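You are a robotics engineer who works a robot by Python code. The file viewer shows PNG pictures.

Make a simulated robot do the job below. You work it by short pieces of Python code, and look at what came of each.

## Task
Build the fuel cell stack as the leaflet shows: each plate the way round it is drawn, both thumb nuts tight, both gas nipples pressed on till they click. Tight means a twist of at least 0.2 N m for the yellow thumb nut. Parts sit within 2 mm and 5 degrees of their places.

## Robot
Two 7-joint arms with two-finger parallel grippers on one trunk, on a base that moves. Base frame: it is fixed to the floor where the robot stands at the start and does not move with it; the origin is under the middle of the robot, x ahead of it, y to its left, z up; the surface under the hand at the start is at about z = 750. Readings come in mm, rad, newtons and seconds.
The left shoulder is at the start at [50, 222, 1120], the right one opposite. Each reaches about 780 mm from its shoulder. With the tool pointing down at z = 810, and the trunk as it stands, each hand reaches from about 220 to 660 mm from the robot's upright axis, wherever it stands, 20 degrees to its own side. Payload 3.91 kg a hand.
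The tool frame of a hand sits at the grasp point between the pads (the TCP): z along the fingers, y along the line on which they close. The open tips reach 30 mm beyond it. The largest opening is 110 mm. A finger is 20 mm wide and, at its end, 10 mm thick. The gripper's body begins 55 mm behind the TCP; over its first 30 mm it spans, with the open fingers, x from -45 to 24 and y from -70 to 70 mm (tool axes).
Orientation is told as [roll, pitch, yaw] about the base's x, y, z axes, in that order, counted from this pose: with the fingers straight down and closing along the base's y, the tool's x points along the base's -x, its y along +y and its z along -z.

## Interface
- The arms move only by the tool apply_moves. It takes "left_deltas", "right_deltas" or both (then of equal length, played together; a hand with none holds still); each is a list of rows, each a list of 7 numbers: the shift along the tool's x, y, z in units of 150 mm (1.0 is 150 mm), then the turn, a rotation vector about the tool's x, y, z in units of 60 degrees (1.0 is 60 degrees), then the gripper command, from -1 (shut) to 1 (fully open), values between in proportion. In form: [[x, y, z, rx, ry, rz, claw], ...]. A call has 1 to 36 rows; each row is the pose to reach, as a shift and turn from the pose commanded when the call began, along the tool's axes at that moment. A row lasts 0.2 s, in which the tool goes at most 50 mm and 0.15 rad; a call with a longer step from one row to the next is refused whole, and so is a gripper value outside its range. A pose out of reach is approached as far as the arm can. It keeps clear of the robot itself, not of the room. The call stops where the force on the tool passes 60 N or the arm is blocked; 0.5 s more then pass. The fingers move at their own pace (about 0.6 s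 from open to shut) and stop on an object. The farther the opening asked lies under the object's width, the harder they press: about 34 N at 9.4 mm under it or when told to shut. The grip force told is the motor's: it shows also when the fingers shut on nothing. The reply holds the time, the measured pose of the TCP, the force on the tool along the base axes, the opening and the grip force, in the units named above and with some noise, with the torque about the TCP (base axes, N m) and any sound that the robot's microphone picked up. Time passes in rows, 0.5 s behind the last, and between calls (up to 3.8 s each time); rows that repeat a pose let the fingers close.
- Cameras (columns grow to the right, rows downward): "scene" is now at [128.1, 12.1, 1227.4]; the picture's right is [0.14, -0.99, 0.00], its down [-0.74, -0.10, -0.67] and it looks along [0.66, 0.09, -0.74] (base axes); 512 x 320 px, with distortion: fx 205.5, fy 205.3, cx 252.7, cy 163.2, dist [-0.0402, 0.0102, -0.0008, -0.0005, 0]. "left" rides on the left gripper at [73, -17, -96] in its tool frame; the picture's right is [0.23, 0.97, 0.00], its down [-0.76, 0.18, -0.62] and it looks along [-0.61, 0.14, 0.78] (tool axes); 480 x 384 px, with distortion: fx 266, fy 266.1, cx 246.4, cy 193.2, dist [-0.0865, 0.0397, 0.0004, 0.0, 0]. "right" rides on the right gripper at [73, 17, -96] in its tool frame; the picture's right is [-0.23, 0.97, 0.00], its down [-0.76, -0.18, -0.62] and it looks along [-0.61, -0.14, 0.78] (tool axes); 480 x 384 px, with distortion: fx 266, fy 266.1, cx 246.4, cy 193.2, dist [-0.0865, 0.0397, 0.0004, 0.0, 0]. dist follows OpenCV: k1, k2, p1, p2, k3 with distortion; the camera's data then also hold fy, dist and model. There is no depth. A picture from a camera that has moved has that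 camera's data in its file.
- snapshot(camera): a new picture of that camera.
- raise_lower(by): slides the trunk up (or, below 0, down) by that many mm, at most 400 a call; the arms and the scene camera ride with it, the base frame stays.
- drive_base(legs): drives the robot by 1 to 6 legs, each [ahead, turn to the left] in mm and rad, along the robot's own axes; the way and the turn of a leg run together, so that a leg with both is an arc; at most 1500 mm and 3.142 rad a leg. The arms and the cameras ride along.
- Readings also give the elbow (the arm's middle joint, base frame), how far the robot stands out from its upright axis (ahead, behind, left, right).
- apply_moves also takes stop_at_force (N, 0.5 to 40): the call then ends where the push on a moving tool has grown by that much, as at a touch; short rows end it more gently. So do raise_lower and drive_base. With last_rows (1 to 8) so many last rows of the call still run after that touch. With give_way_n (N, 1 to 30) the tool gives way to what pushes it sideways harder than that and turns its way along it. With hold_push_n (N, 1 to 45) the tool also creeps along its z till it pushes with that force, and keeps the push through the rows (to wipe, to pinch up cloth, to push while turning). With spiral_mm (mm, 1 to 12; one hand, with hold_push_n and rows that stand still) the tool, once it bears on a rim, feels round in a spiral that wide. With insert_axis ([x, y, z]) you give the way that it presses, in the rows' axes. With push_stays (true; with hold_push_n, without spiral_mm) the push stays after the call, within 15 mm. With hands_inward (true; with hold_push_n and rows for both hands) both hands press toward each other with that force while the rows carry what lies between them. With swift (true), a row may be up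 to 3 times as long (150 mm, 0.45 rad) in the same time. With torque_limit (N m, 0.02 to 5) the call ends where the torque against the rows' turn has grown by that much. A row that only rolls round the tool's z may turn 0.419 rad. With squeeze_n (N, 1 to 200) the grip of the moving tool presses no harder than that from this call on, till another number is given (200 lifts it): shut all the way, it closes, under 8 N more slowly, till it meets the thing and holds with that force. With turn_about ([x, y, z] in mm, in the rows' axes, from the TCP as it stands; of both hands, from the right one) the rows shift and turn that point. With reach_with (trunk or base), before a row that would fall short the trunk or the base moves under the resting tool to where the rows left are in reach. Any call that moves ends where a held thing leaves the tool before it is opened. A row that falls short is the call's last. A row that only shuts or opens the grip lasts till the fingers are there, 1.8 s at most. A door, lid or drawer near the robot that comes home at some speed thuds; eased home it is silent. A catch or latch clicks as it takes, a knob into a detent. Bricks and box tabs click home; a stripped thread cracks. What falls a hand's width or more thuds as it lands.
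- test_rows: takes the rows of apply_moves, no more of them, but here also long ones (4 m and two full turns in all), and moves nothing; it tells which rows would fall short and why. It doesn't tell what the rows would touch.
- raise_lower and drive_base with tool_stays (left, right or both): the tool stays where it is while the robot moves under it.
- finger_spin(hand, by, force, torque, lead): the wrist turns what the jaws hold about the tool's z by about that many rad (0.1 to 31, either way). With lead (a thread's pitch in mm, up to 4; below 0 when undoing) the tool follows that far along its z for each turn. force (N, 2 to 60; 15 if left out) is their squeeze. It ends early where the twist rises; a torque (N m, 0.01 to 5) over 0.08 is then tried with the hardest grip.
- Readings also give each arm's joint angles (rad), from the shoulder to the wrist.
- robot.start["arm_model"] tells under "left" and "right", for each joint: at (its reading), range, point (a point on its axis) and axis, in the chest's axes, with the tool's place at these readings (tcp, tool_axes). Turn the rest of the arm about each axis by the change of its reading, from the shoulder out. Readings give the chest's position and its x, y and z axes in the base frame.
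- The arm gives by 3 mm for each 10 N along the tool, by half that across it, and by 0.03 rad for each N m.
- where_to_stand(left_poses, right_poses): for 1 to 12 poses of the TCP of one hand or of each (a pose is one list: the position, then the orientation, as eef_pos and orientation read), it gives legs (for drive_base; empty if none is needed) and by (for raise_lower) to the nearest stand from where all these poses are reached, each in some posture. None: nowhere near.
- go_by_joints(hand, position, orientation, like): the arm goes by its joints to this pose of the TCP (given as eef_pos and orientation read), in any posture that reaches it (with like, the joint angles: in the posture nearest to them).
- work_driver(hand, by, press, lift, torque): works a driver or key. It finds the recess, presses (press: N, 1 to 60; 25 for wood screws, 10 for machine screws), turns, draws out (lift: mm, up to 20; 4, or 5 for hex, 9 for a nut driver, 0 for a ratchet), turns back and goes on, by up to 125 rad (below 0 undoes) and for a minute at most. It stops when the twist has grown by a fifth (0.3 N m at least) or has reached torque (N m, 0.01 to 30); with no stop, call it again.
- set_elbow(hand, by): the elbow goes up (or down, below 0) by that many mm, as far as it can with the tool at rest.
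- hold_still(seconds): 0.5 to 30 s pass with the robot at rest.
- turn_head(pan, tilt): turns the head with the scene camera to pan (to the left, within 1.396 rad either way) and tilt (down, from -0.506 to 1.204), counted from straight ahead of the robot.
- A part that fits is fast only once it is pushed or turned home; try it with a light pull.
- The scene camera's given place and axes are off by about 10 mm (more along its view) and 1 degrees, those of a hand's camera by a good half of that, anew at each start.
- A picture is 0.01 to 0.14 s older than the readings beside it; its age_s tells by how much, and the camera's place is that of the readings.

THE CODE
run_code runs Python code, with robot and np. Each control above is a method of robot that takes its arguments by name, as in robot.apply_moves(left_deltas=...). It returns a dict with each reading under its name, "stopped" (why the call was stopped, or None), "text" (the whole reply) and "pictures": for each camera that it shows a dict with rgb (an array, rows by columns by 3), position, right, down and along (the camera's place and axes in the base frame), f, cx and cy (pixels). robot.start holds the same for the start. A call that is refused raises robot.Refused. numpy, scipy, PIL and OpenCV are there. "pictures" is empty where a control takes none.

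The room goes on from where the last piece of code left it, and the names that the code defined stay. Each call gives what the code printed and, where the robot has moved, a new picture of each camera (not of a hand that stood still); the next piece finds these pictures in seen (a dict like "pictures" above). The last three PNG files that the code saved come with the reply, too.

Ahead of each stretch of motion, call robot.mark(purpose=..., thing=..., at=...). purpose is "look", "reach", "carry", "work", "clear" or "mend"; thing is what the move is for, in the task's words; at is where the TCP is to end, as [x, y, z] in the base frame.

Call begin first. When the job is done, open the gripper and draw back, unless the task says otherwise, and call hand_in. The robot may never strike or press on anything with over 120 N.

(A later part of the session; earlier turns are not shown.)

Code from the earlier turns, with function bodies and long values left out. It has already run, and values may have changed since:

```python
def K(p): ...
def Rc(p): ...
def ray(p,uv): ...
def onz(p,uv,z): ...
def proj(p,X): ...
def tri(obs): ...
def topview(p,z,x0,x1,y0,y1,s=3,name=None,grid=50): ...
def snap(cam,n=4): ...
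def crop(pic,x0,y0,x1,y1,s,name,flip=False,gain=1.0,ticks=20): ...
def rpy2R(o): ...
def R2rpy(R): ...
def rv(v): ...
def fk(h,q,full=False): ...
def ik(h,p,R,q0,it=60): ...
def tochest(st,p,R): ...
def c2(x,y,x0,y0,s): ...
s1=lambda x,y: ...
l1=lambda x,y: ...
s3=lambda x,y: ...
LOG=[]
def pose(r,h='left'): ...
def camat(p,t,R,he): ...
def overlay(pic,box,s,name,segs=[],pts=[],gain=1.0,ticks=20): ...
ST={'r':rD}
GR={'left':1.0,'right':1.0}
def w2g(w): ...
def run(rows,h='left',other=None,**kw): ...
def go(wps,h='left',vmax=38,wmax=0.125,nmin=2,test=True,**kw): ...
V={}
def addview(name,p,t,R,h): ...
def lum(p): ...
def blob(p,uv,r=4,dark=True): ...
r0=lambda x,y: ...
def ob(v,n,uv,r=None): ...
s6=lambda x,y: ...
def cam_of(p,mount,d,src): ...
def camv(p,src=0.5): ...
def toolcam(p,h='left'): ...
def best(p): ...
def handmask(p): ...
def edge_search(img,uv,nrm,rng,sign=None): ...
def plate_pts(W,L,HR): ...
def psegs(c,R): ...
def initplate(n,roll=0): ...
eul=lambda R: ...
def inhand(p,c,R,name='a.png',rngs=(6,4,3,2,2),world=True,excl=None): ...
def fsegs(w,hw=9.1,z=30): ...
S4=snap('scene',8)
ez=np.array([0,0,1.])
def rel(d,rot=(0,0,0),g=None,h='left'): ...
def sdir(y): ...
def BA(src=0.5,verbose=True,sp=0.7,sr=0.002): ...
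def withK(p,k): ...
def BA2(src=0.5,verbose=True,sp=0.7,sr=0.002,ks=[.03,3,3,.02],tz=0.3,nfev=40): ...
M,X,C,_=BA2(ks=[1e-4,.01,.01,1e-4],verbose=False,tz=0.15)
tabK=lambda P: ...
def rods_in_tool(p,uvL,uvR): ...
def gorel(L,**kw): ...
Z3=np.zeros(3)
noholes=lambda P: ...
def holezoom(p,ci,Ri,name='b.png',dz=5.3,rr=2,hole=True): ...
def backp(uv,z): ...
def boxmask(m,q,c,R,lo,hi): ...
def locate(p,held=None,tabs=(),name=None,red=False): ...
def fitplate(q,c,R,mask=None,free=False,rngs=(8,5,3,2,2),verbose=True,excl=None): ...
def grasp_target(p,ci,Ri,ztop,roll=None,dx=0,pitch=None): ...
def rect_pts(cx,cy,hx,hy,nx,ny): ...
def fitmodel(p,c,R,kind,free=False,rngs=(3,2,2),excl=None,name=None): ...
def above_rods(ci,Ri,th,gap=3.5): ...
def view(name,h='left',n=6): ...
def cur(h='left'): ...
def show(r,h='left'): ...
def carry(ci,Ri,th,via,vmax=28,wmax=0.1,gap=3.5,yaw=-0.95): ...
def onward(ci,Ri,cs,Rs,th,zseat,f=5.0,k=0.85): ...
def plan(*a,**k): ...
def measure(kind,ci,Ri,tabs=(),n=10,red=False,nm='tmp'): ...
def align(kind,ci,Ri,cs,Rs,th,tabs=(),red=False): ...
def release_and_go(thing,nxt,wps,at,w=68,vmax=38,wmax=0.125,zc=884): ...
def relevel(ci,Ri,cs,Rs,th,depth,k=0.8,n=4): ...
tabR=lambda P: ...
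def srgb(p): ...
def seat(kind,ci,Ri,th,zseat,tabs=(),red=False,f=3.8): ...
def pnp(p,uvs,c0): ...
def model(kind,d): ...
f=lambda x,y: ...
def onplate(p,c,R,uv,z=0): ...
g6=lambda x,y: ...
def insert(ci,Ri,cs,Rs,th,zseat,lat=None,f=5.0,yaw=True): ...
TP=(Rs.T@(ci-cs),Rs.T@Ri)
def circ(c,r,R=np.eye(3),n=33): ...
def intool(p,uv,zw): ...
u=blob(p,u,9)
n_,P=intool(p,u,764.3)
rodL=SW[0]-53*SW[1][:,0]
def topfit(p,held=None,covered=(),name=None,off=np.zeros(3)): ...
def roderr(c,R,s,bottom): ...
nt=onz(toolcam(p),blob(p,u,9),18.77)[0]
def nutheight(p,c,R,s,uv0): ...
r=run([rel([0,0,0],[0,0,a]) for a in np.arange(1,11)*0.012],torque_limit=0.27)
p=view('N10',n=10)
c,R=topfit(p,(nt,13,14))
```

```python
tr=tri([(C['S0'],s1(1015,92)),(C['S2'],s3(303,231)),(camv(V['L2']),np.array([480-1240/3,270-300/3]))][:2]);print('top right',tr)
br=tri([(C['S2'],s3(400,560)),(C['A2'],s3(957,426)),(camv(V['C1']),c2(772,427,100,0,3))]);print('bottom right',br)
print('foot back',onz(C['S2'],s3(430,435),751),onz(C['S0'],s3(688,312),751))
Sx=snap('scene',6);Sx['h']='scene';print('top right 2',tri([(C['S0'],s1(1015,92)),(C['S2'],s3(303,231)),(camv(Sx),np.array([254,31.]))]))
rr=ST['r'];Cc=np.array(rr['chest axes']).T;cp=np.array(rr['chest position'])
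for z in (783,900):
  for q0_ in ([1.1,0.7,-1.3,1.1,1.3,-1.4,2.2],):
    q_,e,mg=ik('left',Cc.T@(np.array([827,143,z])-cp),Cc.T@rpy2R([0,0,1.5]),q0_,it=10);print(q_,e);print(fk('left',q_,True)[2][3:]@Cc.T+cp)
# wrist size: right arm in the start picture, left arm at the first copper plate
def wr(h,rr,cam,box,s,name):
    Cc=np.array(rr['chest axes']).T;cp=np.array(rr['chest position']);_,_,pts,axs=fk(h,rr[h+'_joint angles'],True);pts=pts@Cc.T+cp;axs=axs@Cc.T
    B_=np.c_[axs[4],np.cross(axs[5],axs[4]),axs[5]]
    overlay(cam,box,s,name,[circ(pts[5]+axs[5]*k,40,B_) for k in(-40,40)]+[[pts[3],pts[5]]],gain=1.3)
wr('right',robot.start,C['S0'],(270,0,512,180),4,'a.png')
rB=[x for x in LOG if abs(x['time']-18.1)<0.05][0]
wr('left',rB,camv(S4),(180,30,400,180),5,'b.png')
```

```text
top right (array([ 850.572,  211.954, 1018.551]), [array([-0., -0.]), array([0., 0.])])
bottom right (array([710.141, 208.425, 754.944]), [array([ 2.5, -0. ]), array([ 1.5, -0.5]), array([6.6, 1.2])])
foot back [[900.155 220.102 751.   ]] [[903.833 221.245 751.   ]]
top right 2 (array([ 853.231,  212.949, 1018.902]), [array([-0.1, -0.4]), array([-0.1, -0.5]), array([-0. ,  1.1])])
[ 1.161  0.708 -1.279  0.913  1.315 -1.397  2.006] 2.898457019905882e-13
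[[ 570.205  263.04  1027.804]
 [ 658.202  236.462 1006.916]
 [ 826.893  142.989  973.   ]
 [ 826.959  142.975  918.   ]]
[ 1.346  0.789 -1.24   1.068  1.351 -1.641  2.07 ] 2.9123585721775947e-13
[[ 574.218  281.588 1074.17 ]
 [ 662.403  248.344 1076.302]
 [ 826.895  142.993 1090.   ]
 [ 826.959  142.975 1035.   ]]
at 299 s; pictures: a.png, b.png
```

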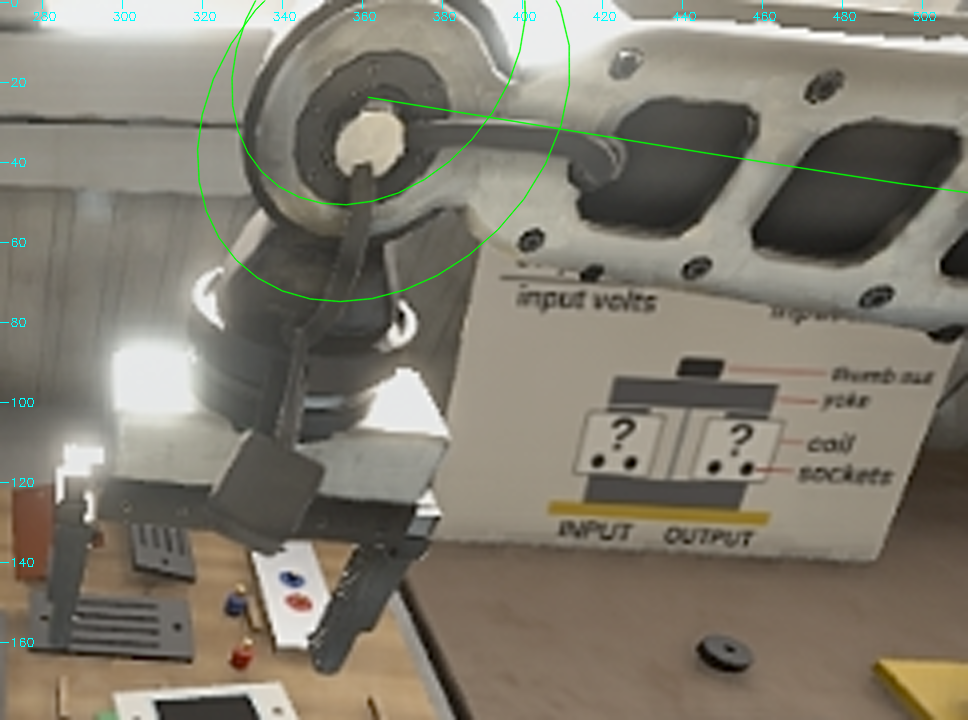

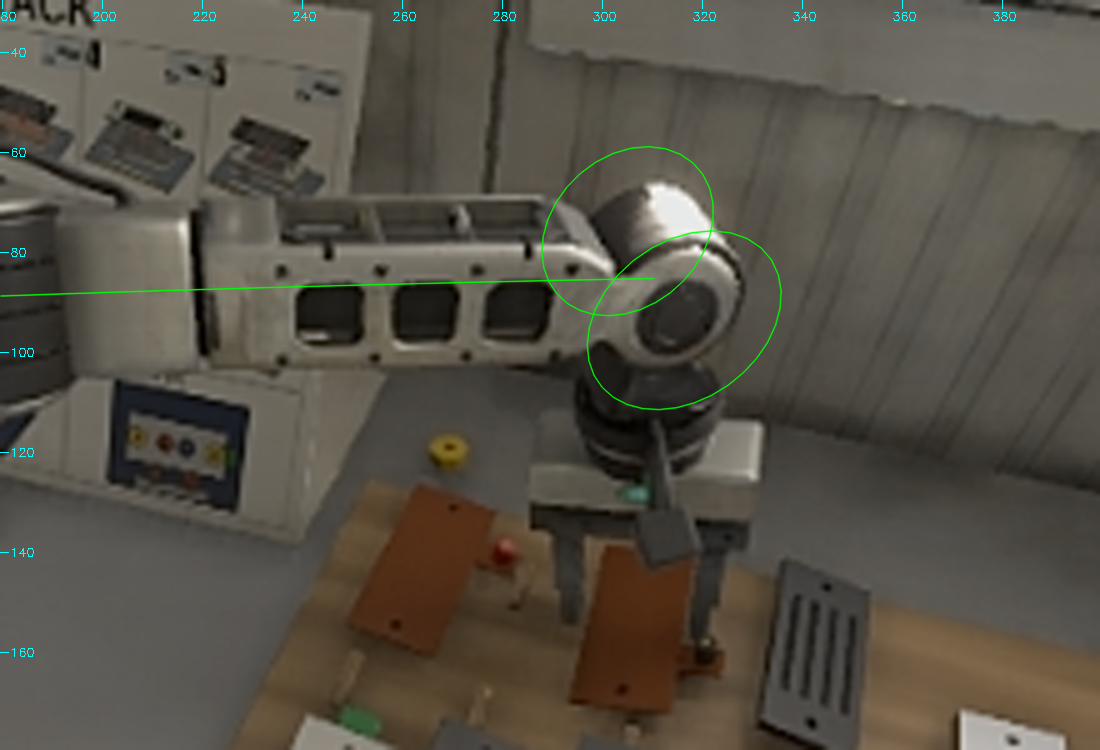

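```python
print('wall',onz(C['S2'],[s3(480,403),s3(700,369)],750))
n2=X['nut2'];t,R=cur()
robot.mark(purpose='clear',thing='first thumb nut',at=[float(t[0]),float(t[1]),886])
run([rel([0,0,-1],g=w2g(40))])
robot.mark(purpose='reach',thing='second thumb nut',at=[float(n2[0]),float(n2[1]),783])
t,R=cur()
rows=plan('left',[([t[0],t[1],884],R),([635,230,888],rpy2R([0,0,1.15])),([750,122,862],rpy2R([0,0,1.63])),([n2[0],n2[1]-2,822],rpy2R([0,0,1.63]),w2g(43))],34)
tx=robot.test_rows(left_deltas=rows)['text'];print(len(rows),tx);assert 'every row' in tx
r=run(rows)
p=view('N11',n=10);u2=blob(p,proj(camv(p),n2)[0],7);n_,P=intool(p,u2,764.3);print(u2,n_,P)
overlay(toolcam(p),(180,60,330,200),5,'a.png',[circ(n_,12.4),circ(n_,3)],gain=1.3,ticks=10);
```

```text
wall [[ 951.501  168.743  750.   ]
 [ 968.823 -109.211  750.   ]]
t 299.4 | eef_pos [534.2, 422.5, 858.2] | orientation [0.009, -0.014, 0.561] | ft_force [0.6, -0.3, -0.3] | torque [0.0, -0.01, 0.03] | width 39.8 | gripper_force 0.0 
16 left hand would fall short: row 14, 15, 16 (row 14: joint 1, 2 at its end (1 is at the shoulder); short by 5.0 mm and 0.0 rad; another posture of the arm reaches the last pose; with reach_with the robot looks for a place from which the rows are in reach)
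Traceback (most recent call last):
  File "code99", line 9, in <module>
    tx=robot.test_rows(left_deltas=rows)['text'];print(len(rows),tx);assert 'every row' in tx
                                                                            ^^^^^^^^^^^^^^^^^
AssertionError
at 299 s; pictures: scene, left
```

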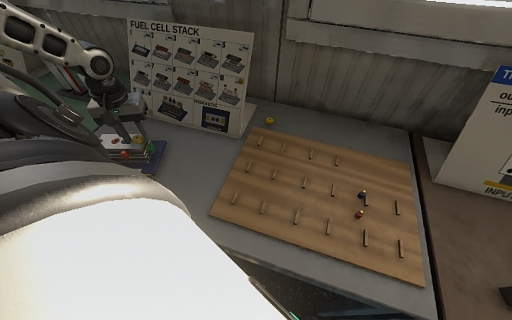

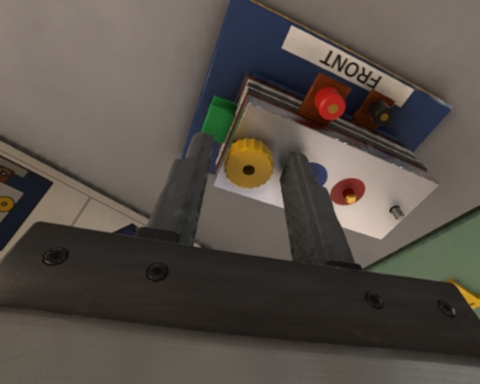

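```python
print(ST['r']['left_elbow'],ST['r']['left_joint angles'],[ (x['left_elbow'],x['left_joint angles']) for x in LOG if abs(x['time']-201.0)<0.06])
robot.mark(purpose='clear',thing='first thumb nut',at=[float(t[0]),float(t[1]),890])
r=go([([t[0],t[1],890],R)],vmax=20)
e0=[x['left_elbow'][2] for x in LOG if abs(x['time']-201.0)<0.06][0]
robot.mark(purpose='reach',thing='second thumb nut',at=[float(n2[0]),float(n2[1]),783])
r=robot.set_elbow(hand='left',by=float(e0-20-r['left_elbow'][2]));ST['r']=r;show(r);print(r['left_elbow'],r['left_joint angles'])
wps=[([635,230,890],rpy2R([0,0,1.15])),([750,122,862],rpy2R([0,0,1.63])),([n2[0],n2[1]-2,822],rpy2R([0,0,1.63]),w2g(43))]
rows=plan('left',wps,34)
tx=robot.test_rows(left_deltas=rows)['text'];print(len(rows),tx)
print(robot.test_rows(left_deltas=plan('left',wps+[([n2[0],n2[1],783],rpy2R([0,0,1.63]))],34))['text'])
```

```text
[337.4, 424.2, 1258.7] [0.4, 2.164, -1.225, 1.997, 1.894, -0.721, 0.698] [([283.7, 437.0, 1230.5], [0.801, 2.185, -1.314, 2.016, 1.805, -1.037, -0.246])]
t 300.4 | eef_pos [534.3, 421.3, 890.6] | orientation [0.009, -0.014, 0.561] | ft_force [0.6, 0.9, 0.2] | torque [0.04, 0.02, -0.01] | width 39.8 | gripper_force 0.2 
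t 301.6 | eef_pos [534.1, 421.7, 890.3] | orientation [0.009, -0.014, 0.561] | ft_force [-0.7, 0.7, -0.9] | torque [0.01, -0.01, -0.04] | width 39.8 | gripper_force 0.1 
[277.2, 445.6, 1212.5] [0.899, 2.162, -1.372, 2.021, 1.733, -1.077, 0.747]
15 every row is in reach
every row is in reach
at 302 s; pictures: scene, left
```

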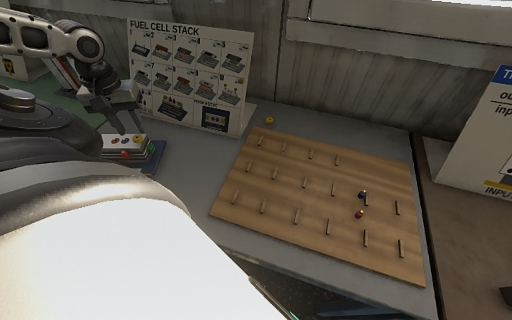

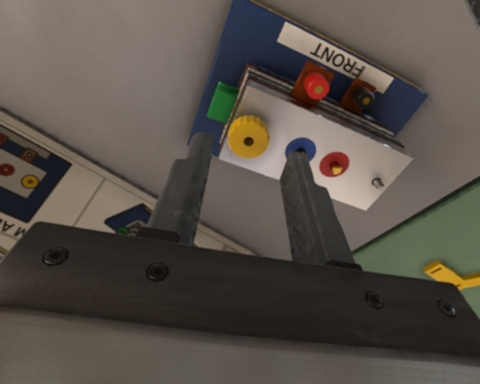

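```python
p=view('N10b',n=10);c,R=topfit(p,None,[(53,13,15)]);nutheight(p,c,R,1,(248,141))
r=run(plan('left',wps,34))
p=view('N11',n=10);u2=blob(p,proj(camv(p),n2)[0],7);n_,P=intool(p,u2,764.3);print(u2,n_,P)
overlay(toolcam(p),(180,60,330,200),5,'a.png',[circ(n_,12.4),circ(n_,3)],gain=1.3,ticks=10);
```

```text
N10b cam-derived minus reading [ 0.02  -0.499  0.75 ] [-0.004 -0.002  0.   ]
  end plate in tool [-10.086  52.533  65.535] vs readings [-0.099 -1.314  0.507] world [515.212 472.155 825.65 ] [-0.     0.002 -1.182] n 74 res 0.07
  nut top above plate 14.75 miss 0.05 [248.278 141.023]
t 305.0 | eef_pos [829.0, 143.4, 822.2] | orientation [0.005, -0.004, 1.633] | ft_force [-0.3, 0.3, -0.5] | torque [0.02, -0.01, 0.0] | width 42.6 | gripper_force 0.0 
N11 cam-derived minus reading [ 1.268 -1.948 -0.837] [ 0.001 -0.004  0.002]
[250.636 137.259] [-1.271  1.88  57.494] [827.482 143.82  764.3  ]
at 305 s; pictures: scene, left, a.png
```

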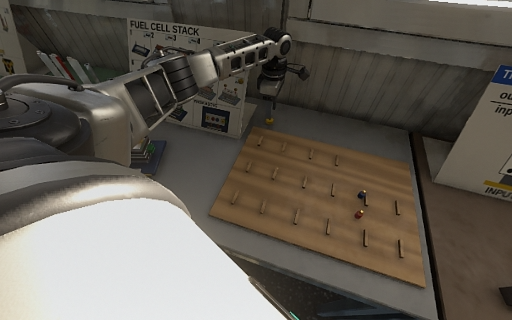

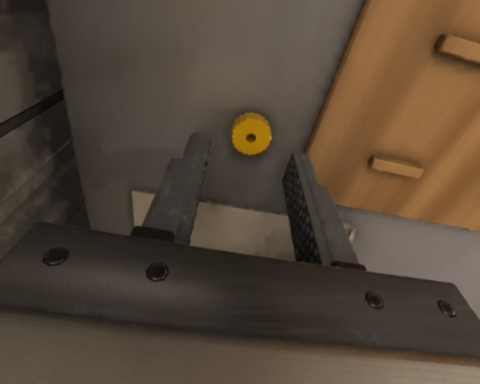

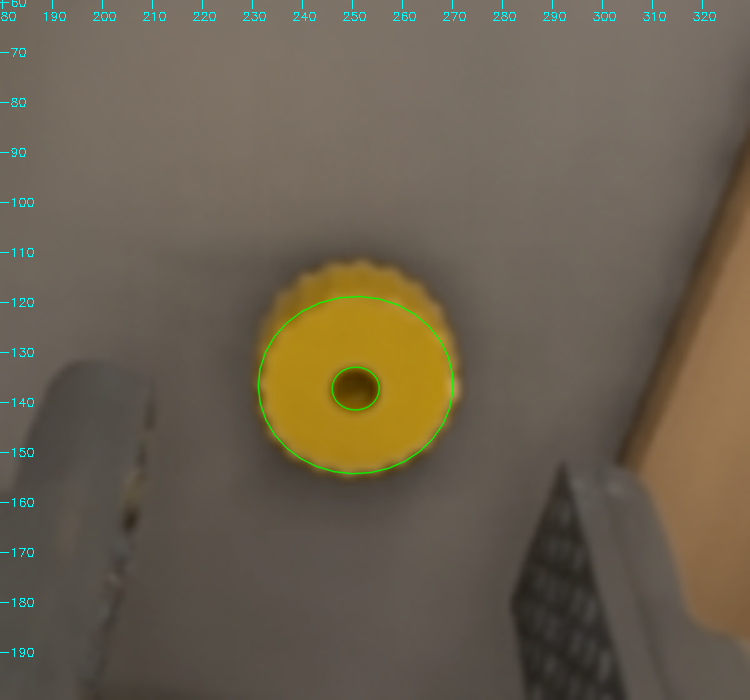

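```python
d=(n_-[0,0,19.8])*[.6,.6,1]
r=gorel([(d-[0,0,12],Z3,w2g(38)),(d,Z3)],vmax=11)
p=view('N12',n=10);u=blob(p,proj(toolcam(p),[0,0,19.8])[0],9);n_,P=intool(p,u,764.3);print(u,n_,P)
assert np.linalg.norm(n_-[0,0,19.8])<3.5
d=(n_-[-0.2,0,19.8])*0.8
r=run([rel(d,g=w2g(33)),rel(d,g=w2g(33)),rel(d,g=-1),rel(d,g=-1)])
p=view('N13',n=10);u=blob(p,proj(toolcam(p),[0,0,19.8])[0],9);n_,P=intool(p,u,764.3);print(u,n_,P)
overlay(toolcam(p),(190,110,310,210),6,'a.png',[circ(n_,12.4),circ(n_,3),circ(n_+[0,0,14],12.4)],gain=1.3,ticks=10);
```

```text
t 306.4 | eef_pos [827.4, 143.7, 782.8] | orientation [0.005, -0.004, 1.633] | ft_force [0.3, 0.7, 0.4] | torque [-0.02, 0.04, 0.01] | width 40.1 | gripper_force 0.1 
N12 cam-derived minus reading [ 1.124 -2.186  1.405] [ 0.001 -0.005  0.001]
[250.485 169.37 ] [-0.734  1.348 19.209] [826.516 143.333 764.3  ]
t 307.6 | eef_pos [827.2, 145.0, 783.0] | orientation [0.002, -0.006, 1.635] | ft_force [0.4, 0.8, -0.4] | torque [0.02, 0.0, 0.03] | width 24.7 | gripper_force 34.2 
   left_mean force : [0.12, -0.2, 0.02]
N13 cam-derived minus reading [ 0.969 -2.212  1.098] [-0.    -0.001  0.   ]
[248.73  167.359] [ 0.245  0.184 19.248] [827.482 143.747 764.3  ]
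at 308 s; pictures: scene, left, a.png
```

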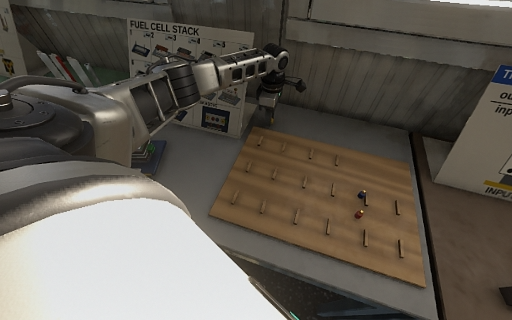

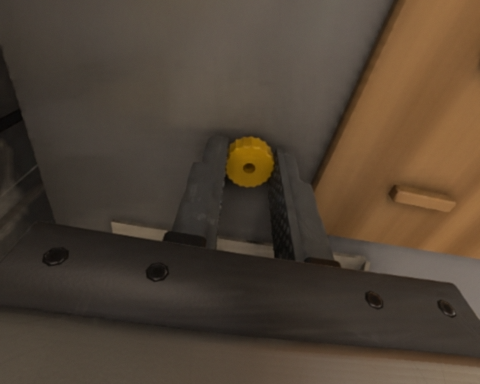

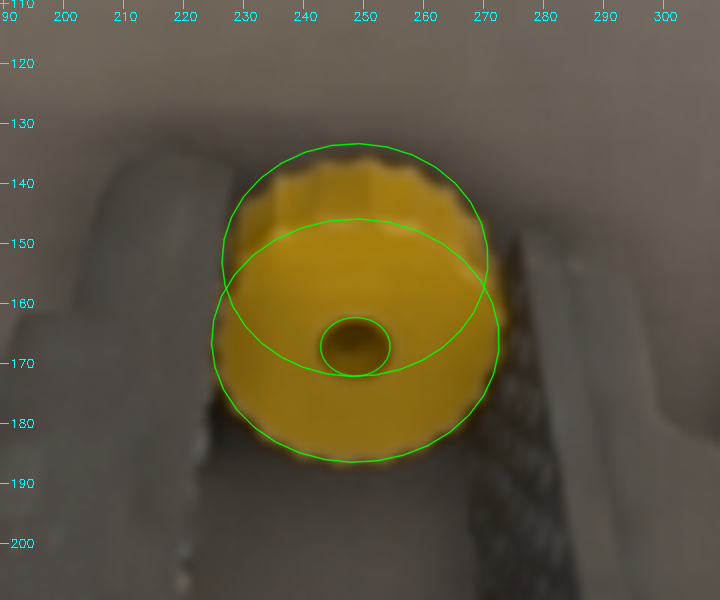

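```python
nt=onz(toolcam(p),(248.6,168.0),19.25)[0];nb=nt+[0,0,14];print(nt)
robot.mark(purpose='carry',thing='second thumb nut',at=list(map(float,rodL+30*ez)))
t,R=cur();Rn=rpy2R([0,0,1.63])
rows=plan('left',[(t+[-3,-2,35],R),([745,125,862],Rn),([625,240,888],Rn),([512,480,890],Rn),(rodL+37*ez,Rn)],32)
tx=robot.test_rows(left_deltas=rows)['text'];print(len(rows),tx);assert 'every row' in tx
r=run(rows);print(r['left_joint angles'])
p=view('N14',n=10);print(blob(p,u,9))
TP=(np.array([-0.2,0.1,-8.85]),TP[1])
c,R=topfit(p,(nt,13,14),[(53,13,15)],name='a.png');l,h,dn=roderr(c,R,-1,nb)
```

```text
[-0.155  0.207 19.25 ]
21 every row is in reach
t 312.3 | eef_pos [492.9, 524.5, 870.9] | orientation [0.003, 0.0, 1.627] | ft_force [0.2, 0.1, 0.1] | torque [0.01, -0.01, -0.01] | width 24.7 | gripper_force 33.9 
[0.929, 2.208, -1.593, 1.726, 1.906, -0.991, 1.363]
N14 cam-derived minus reading [ 0.08  -2.102  0.284] [ 0.002 -0.004 -0.001]
[248.493 166.884]
  end plate in tool [ 52.54  -19.563  44.709] vs readings [ 0.882 -1.184 -0.126] world [515.348 472.109 826.274] [-0.     0.001 -1.179] n 93 res 0.10
  rod minus nut bottom: lateral [ 2.89  -2.243 -0.   ] gap 2.61
at 312 s; pictures: scene, left, a.png
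```

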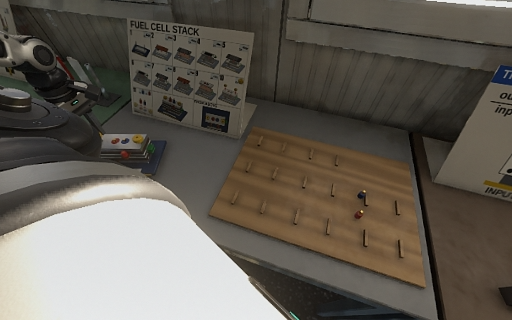

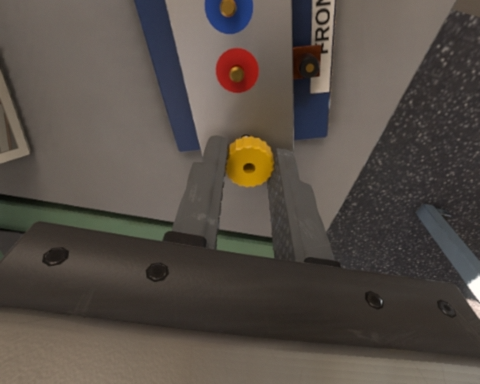

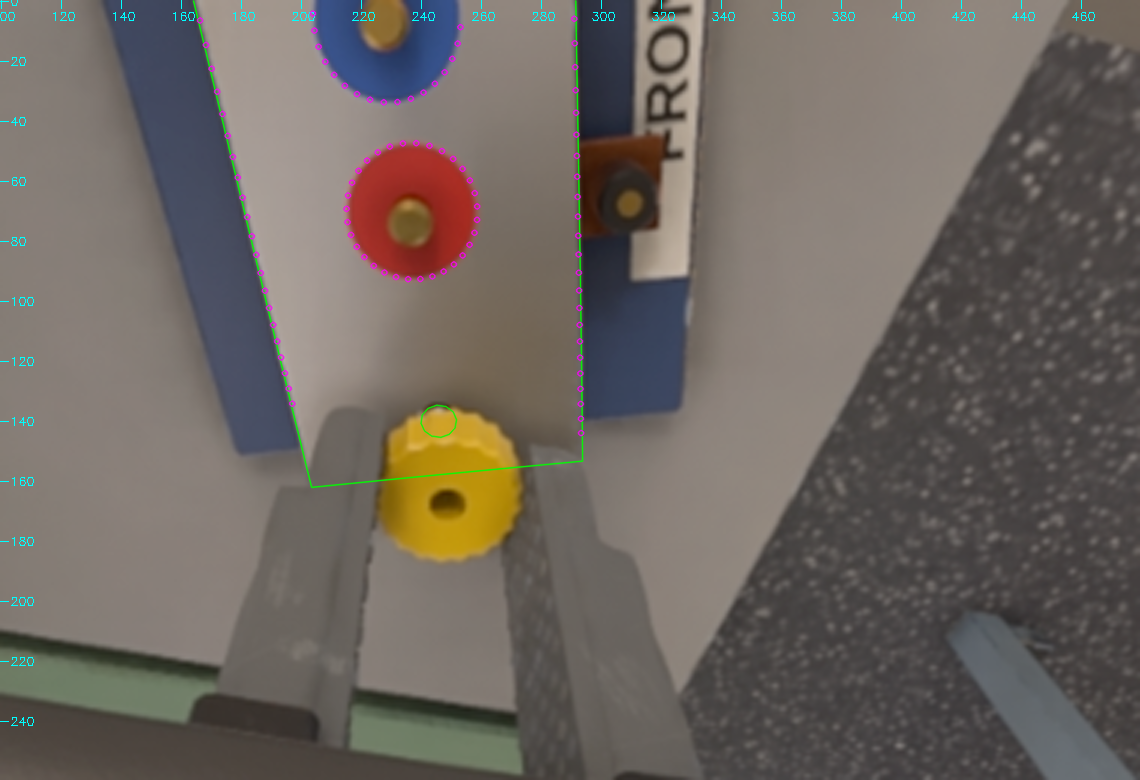

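```python
r=run([rel(0.5*l),rel(0.8*l+dn*0.6)])
p=view('N15',n=10);c,R=topfit(p,(nt,13,14),[(53,13,15)]);l,h,dn=roderr(c,R,-1,nb)
assert np.linalg.norm(l)<1.8
r=run([rel(0.7*l+dn*z) for z in np.arange(0,h+6.5,0.85)],stop_at_force=3)
p=view('N16',n=10);c,R=topfit(p,(nt,13,14),[(53,13,15)]);l,h,dn=roderr(c,R,-1,nb);print(blob(p,u,9))
```

```text
t 313.0 | eef_pos [493.9, 522.2, 869.7] | orientation [0.003, 0.0, 1.626] | ft_force [-0.3, -0.5, 0.1] | torque [0.02, 0.02, 0.02] | width 24.7 | gripper_force 34.5 
N15 cam-derived minus reading [ 1.556 -2.585 -0.421] [-0.001 -0.002 -0.   ]
  end plate in tool [ 49.461 -17.583  43.46 ] vs readings [ 0.494 -0.722  0.14 ] world [514.863 472.469 826.009] [-0.001  0.001 -1.179] n 94 res 0.10
  rod minus nut bottom: lateral [-0.174 -0.248 -0.001] gap 1.30
t 314.9 | eef_pos [493.8, 523.5, 866.2] | orientation [0.004, 0.0, 1.627] | ft_force [-1.2, 0.4, -0.4] | torque [0.01, -0.01, -0.02] | width 24.7 | gripper_force 34.3 | STOP stopped in row 7 (left hand): the force on the tool changed by as much as was asked; the commanded pose now lies on the row's line, as far along as the tool got
N16 cam-derived minus reading [ 2.759 -3.697  1.491] [-0.001 -0.002 -0.001]
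  end plate in tool [ 49.57  -17.211  40.79 ] vs readings [-0.12  -0.885  0.026] world [514.993 473.092 826.121] [-0.001  0.001 -1.18 ] n 94 res 0.08
  rod minus nut bottom: lateral [-0.091  0.063 -0.   ] gap -1.35
[248.516 166.926]
at 315 s; pictures: scene, left
```

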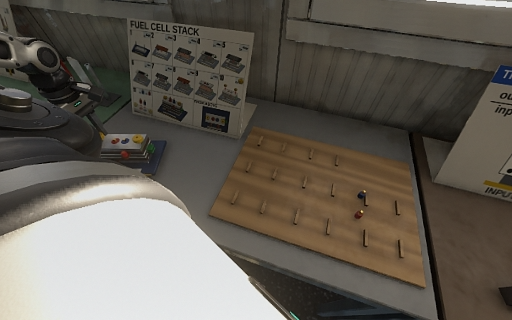

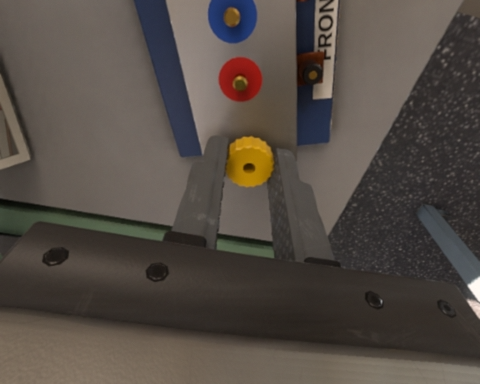

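```python
ja=[v for k,v in ST['r'].items() if 'left joints allow' in k][0];print(ja)
robot.mark(purpose='work',thing='second thumb nut',at=list(map(float,rodL+24*ez)))
A_=min(4.1,ja[0]-0.1)
r=run([rel([0,0,0],[0,0,a]) for a in np.linspace(0,A_,14)[1:]],hold_push_n=3.5,torque_limit=0.2)
p=view('N17',n=10);c,R=topfit(p,(nt,13,14),[(53,13,15)],name='a.png');l,h,dn=roderr(c,R,-1,nb);print(blob(p,u,9))
```

```text
[4.363, -2.094]
t 317.9 | eef_pos [493.9, 521.1, 862.9] | orientation [-0.003, -0.003, -2.474] | ft_force [-3.9, -1.6, 3.0] | torque [-0.05, 0.17, 0.03] | width 24.6 | gripper_force 33.9 
N17 cam-derived minus reading [1.467 0.236 0.258] [-0.     0.002 -0.001]
  end plate in tool [-13.496  50.736  37.573] vs readings [0.937 0.615 0.809] world [515.228 473.02  825.336] [-0.001  0.    -1.18 ] n 42 res 0.15
  rod minus nut bottom: lateral [ 0.954 -0.309 -0.002] gap -4.41
[248.342 167.371]
at 318 s; pictures: scene, left, a.png
```

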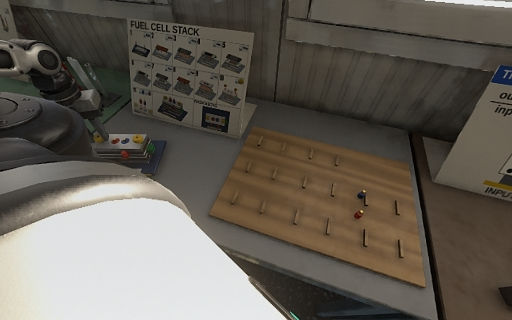

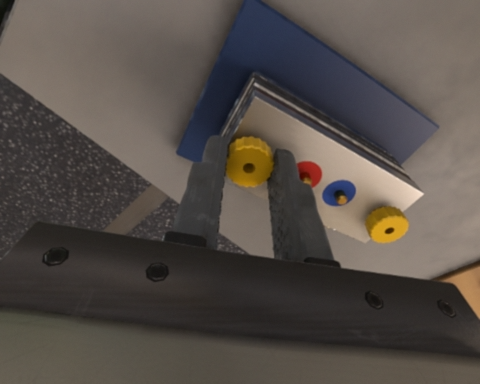

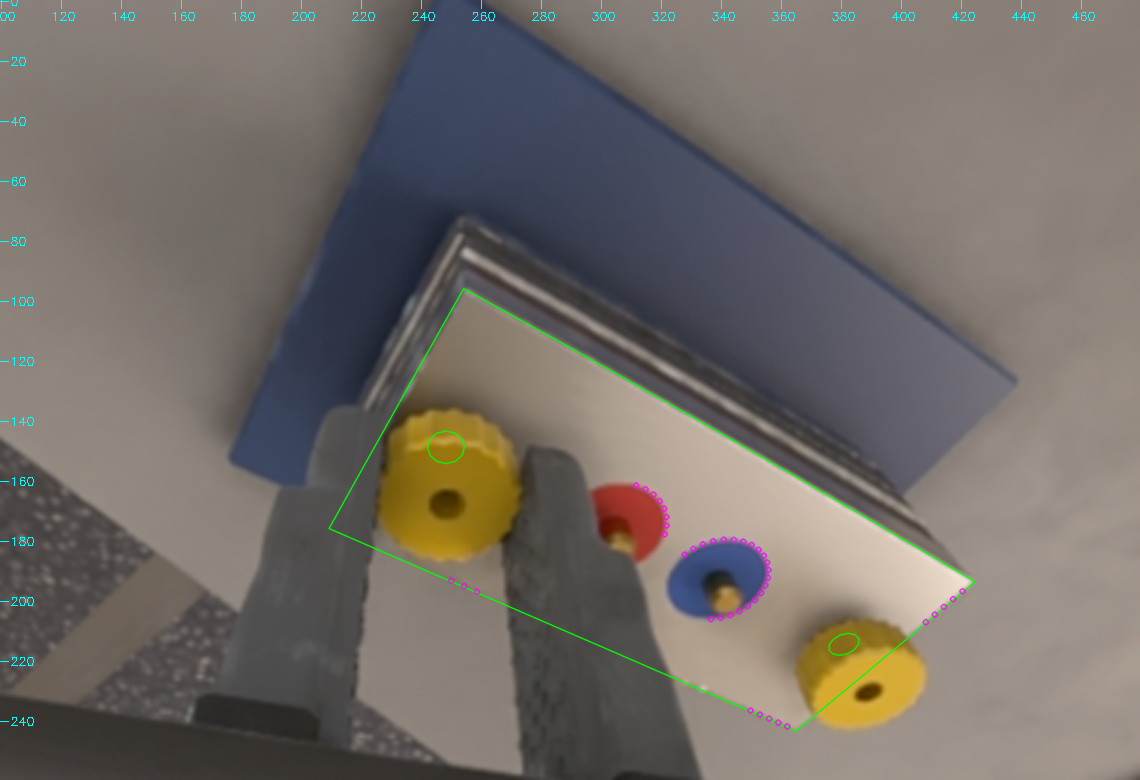

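```python
r=robot.finger_spin(hand='left',by=31,force=15,torque=0.3,lead=0.75);ST['r']=r;show(r);print(r['left_joint angles'],r['left_elbow']);GR['left']=w2g(r['left_width'])
p=view('N18',n=10);c,R=topfit(p,(nt,13,14),[(53,13,15)],name='a.png')
nutheight(p,c,R,-1,u)
```

```text
t 374.7 | eef_pos [493.7, 522.1, 858.8] | orientation [-0.005, -0.005, -2.474] | ft_force [1.0, 0.2, 0.0] | torque [0.0, 0.01, -0.02] | width 38.4 | gripper_force 0.1 
   left_mean force : [-0.21, 0.04, -0.07]
   fingers rolled : 25.133
   strokes : 9
[1.072, 2.189, -1.66, 1.728, 1.805, -1.049, -2.686] [254.9, 447.7, 1191.1]
N18 cam-derived minus reading [2.342 1.097 1.535] [ 0.001  0.001 -0.   ]
  end plate in tool [-14.383  50.842  33.595] vs readings [ 1.124 -0.318  0.401] world [514.799 473.869 825.745] [-0.     0.001 -1.176] n 33 res 0.10
  nut top above plate 15.00 miss 0.11 [248.127 168.659]
at 375 s; pictures: scene, left, a.png
```

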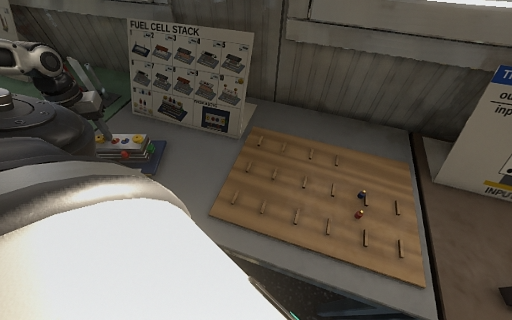

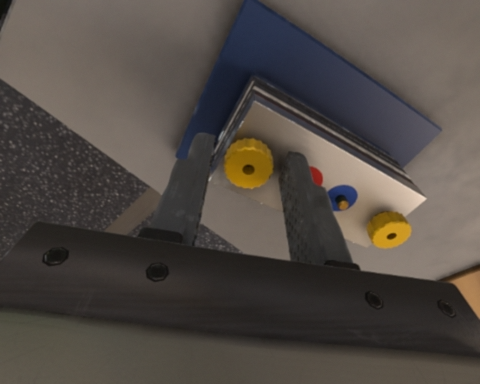

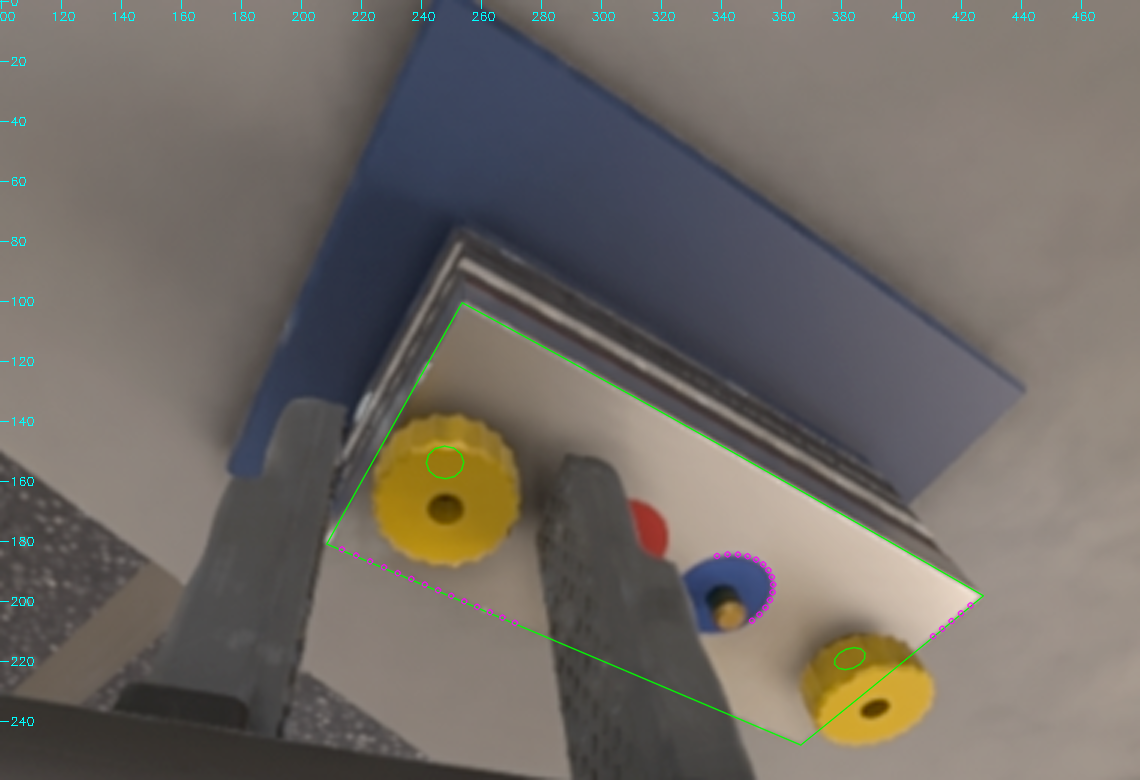

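```python
r=robot.finger_spin(hand='left',by=15,force=15,torque=0.3,lead=0.9);ST['r']=r;show(r);print(r['left_joint angles'],r['left_elbow']);GR['left']=w2g(r['left_width'])
p=view('N19',n=10);c,R=topfit(p,(nt,13,14),[(53,13,15)],name='a.png')
nutheight(p,c,R,-1,u)
```

```text
t 396.0 | eef_pos [494.8, 522.8, 858.1] | orientation [-0.005, 0.003, -1.957] | ft_force [0.4, -0.7, 0.4] | torque [0.02, 0.02, 0.0] | width 39.0 | gripper_force 0.1 | STOP the twist at the wrist rose to the torque asked for
   left_mean force : [0.02, 0.31, 0.06]
   fingers rolled : 2.81
   strokes : 4
[0.993, 2.185, -1.637, 1.73, 1.845, -0.998, -2.18] [261.4, 447.1, 1199.2]
N19 cam-derived minus reading [0.341 1.353 1.393] [-0.001  0.002  0.001]
  end plate in tool [-37.208  37.089  31.925] vs readings [ 2.499  0.145 -0.424] world [515.193 475.182 826.579] [-0.     0.    -1.172] n 34 res 0.09
  nut top above plate 15.02 miss 0.22 [248.03  169.579]
at 396 s; pictures: scene, left, a.png
```

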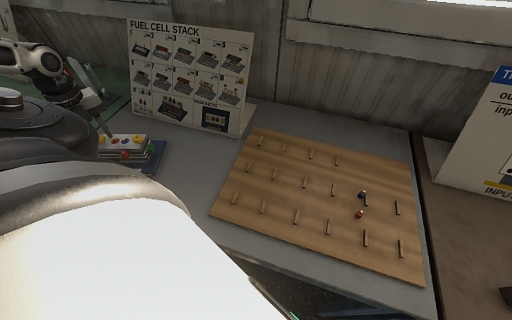

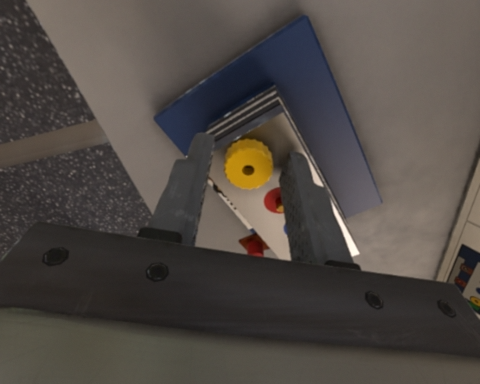

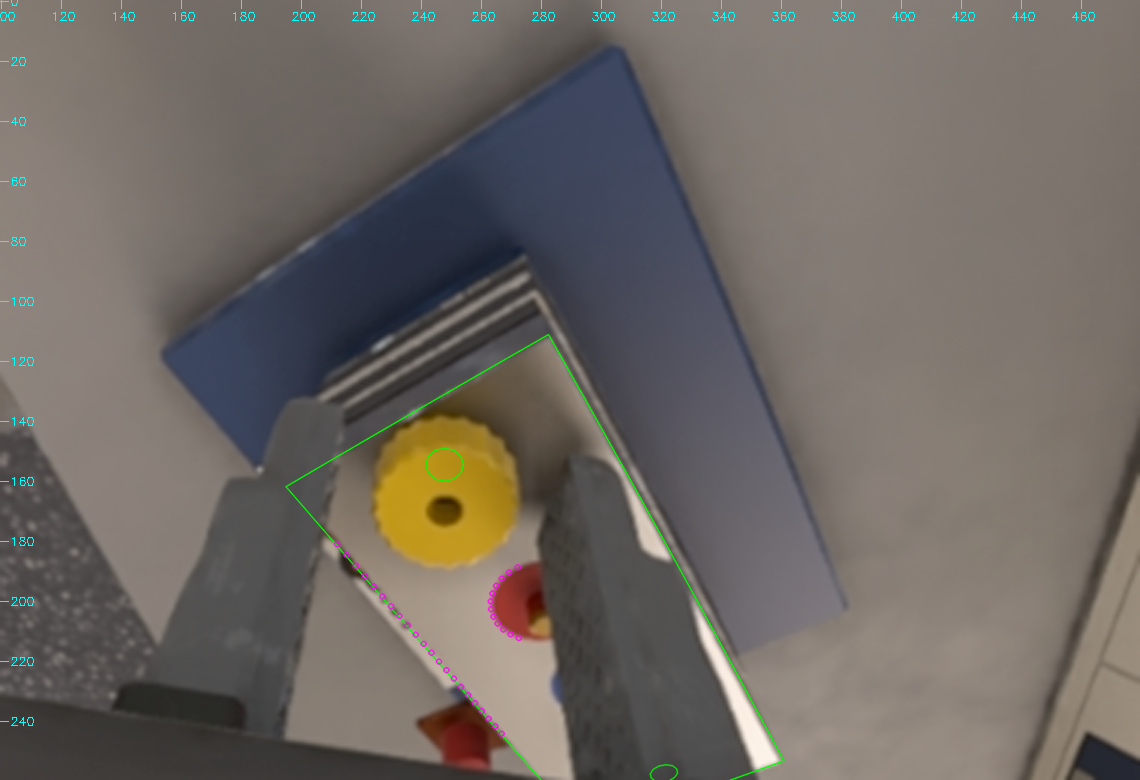

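```python
nB=np.array([640.2,-175.4,784.]);nR=np.array([580.5,-174,784.]);Rn=rpy2R([0,0,-1.18])
t,R=cur()
robot.mark(purpose='reach',thing='blue gas nipple',at=[640.2,-175.4,797.5])
rows=plan('left',[([t[0],t[1],888],R),([525,420,895],rpy2R([0,0,-1.8])),([600,80,880],rpy2R([0,0,-1.35])),([636,-150,850],Rn,w2g(32)),([nB[0],nB[1],832],Rn)],38)
tx=robot.test_rows(left_deltas=rows)['text'];print(len(rows),tx);assert 'every row' in tx
r=run(rows)
p=view('P1',n=10)
def nsegs(P): return [circ(P,2.6),circ(P-8*ez,7),circ(P-25.7*ez,7)]
overlay(camv(p),(120,80,310,200),7,'a.png',nsegs(nB)+nsegs(nR),gain=1.3,ticks=10);
```

```text
21 every row is in reach
t 400.7 | eef_pos [636.0, -180.4, 831.7] | orientation [0.0, 0.002, -1.178] | ft_force [0.3, 1.0, 0.1] | torque [0.02, 0.03, 0.0] | width 32.8 | gripper_force 0.0 
P1 cam-derived minus reading [0.847 1.477 0.309] [-0.001  0.001 -0.001]
at 401 s; pictures: scene, left, a.png
```

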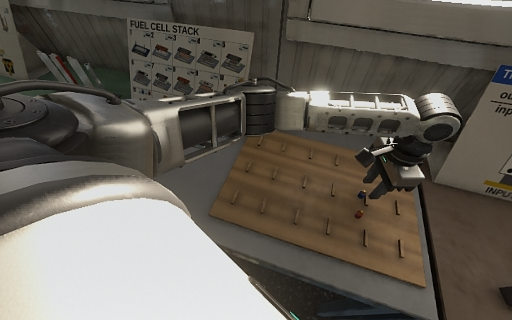

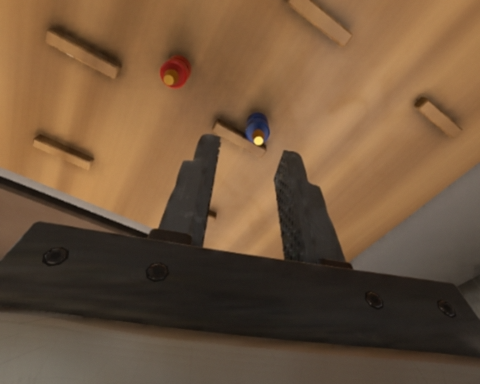

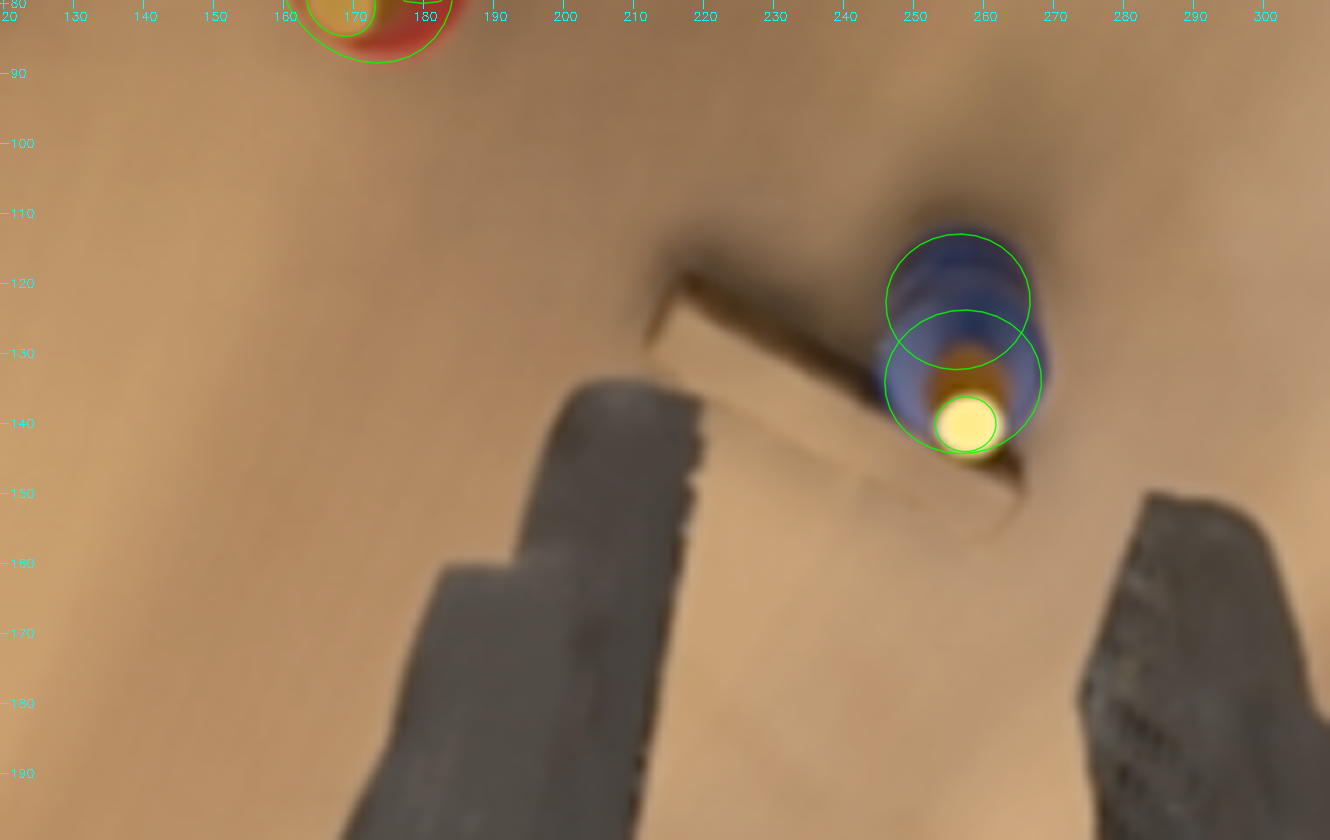

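```python
u=blob(p,(257.7,140.3),7,dark=False);n_,P=intool(p,u,784);print(u,n_,P)
d=(n_-[0,0,14])*[.85,.85,1]
r=gorel([(d*[1,1,.45],Z3,w2g(29)),(d,Z3)],vmax=10)
p=view('P2',n=10);u=blob(p,proj(camv(p),P)[0],8,dark=False);n_,P=intool(p,u,784);print(u,n_,P)
def tsegs(n_): return [circ(n_,2.8),circ(n_+[0,0,8],7.5),circ(n_+[0,0,25.7],7.5)]
overlay(toolcam(p),(190,110,310,210),6,'a.png',tsegs(n_),gain=1.3,ticks=10);
```

```text
[258.004 140.397] [ 2.333  5.502 47.856] [ 640.567 -175.344  784.   ]
t 401.9 | eef_pos [641.0, -174.7, 797.8] | orientation [-0.001, 0.0, -1.178] | ft_force [0.4, -0.7, 0.0] | torque [-0.01, -0.02, 0.01] | width 29.9 | gripper_force 0.1 
P2 cam-derived minus reading [-2.272  1.664 -0.184] [ 0.001  0.003 -0.001]
[247.508 177.265] [-2.214  0.104 13.706] [ 640.774 -175.874  784.   ]
at 402 s; pictures: scene, left, a.png
```

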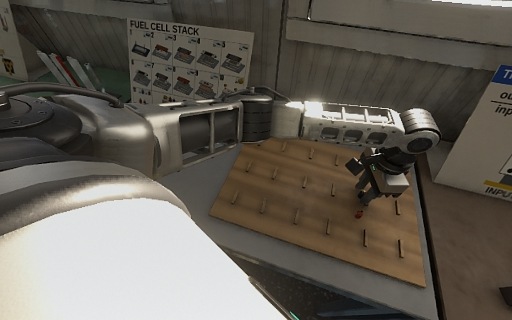

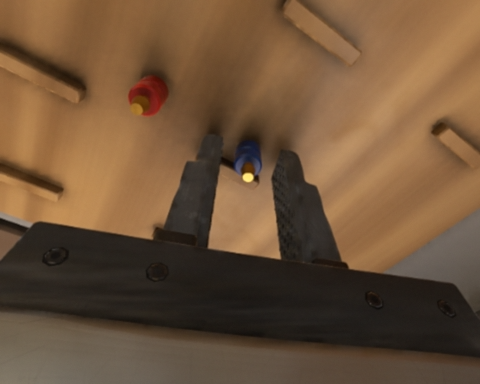

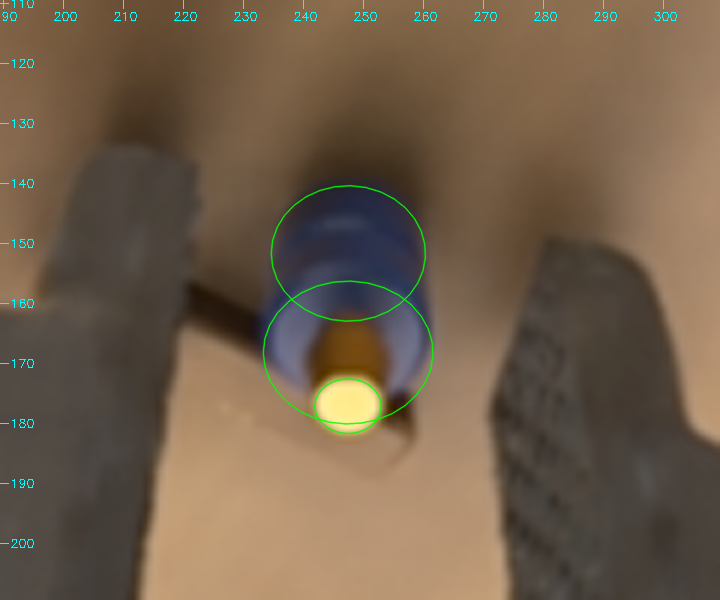

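```python
d=[-1.4,0,0]
r=run([rel(d,g=w2g(22)),rel(d,g=w2g(22)),rel(d,g=-1),rel(d,g=-1)])
p=view('P3',n=10);u=blob(p,proj(camv(p),P)[0],8,dark=False);n_,P=intool(p,u,784);print(u,n_,P)
SW=(np.array([515.0,473.8,835.0]),rv([0,0,-1.176]))
sB=SW[0]+14*SW[1][:,0]-1.8*ez;sR=SW[0]-14*SW[1][:,0]-1.8*ez
robot.mark(purpose='carry',thing='blue gas nipple',at=list(map(float,sB+32*ez)))
t,R=cur();tg=sB+(25.7+4)*ez-Rn@n_
rows=plan('left',[(t+[0,2,35],R),([600,80,878],Rn),([527,425,895],Rn),(tg+[0,-2,8],Rn),(tg,Rn)],34)
tx=robot.test_rows(left_deltas=rows)['text'];print(len(rows),tx);assert 'every row' in tx
r=run(rows)
p=view('P4',n=10);u=blob(p,u,8,dark=False);nt=onz(toolcam(p),u,n_[2])[0];nb=nt+[0,0,25.7];print(u,nt)
NUTS=[(53,13,15),(-53,13,15)]
def studerr(c,R,s,bottom):
    e=c+R@[s*14,0,7]-bottom;dn=-R[:,2];h=e@dn;print('  stud top minus nipple bottom: lateral',e-h*dn,'gap %.2f'%h);return e-h*dn,h,dn
c,R=topfit(p,(nt,8,26),NUTS,name='a.png');l,h,dn=studerr(c,R,1,nb)
overlay(toolcam(p),(200,110,300,200),7,'b.png',tsegs(nt),gain=1.3,ticks=10);
```

```text
t 403.0 | eef_pos [640.8, -175.3, 797.5] | orientation [-0.001, 0.002, -1.178] | ft_force [-0.2, -0.2, 0.1] | torque [0.01, -0.02, 0.0] | width 13.3 | gripper_force 33.9 
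   left_mean force : [0.1, 0.06, 0.05]
P3 cam-derived minus reading [-0.123  1.576  1.116] [ 0.001 -0.    -0.002]
[248.483 174.707] [-0.812  0.287 14.056] [ 641.292 -175.128  784.   ]
22 every row is in reach
t 407.8 | eef_pos [522.6, 460.7, 873.6] | orientation [0.002, -0.001, -1.179] | ft_force [-0.2, 0.0, -0.8] | torque [-0.01, 0.04, 0.01] | width 13.3 | gripper_force 34.1 
P4 cam-derived minus reading [-1.031  2.421  2.007] [-0.     0.    -0.001]
[252.859 180.72 ] [-3.941  3.314 14.056]
  end plate in tool [12.859 -2.849 49.721] vs readings [-1.085 -0.846  1.285] world [514.65  472.697 824.864] [-0.    -0.    -1.177] n 95 res 0.11
  stud top minus nipple bottom: lateral [ 2.79  -6.101 -0.015] gap 2.99
at 408 s; pictures: scene, left, a.png, b.png
```

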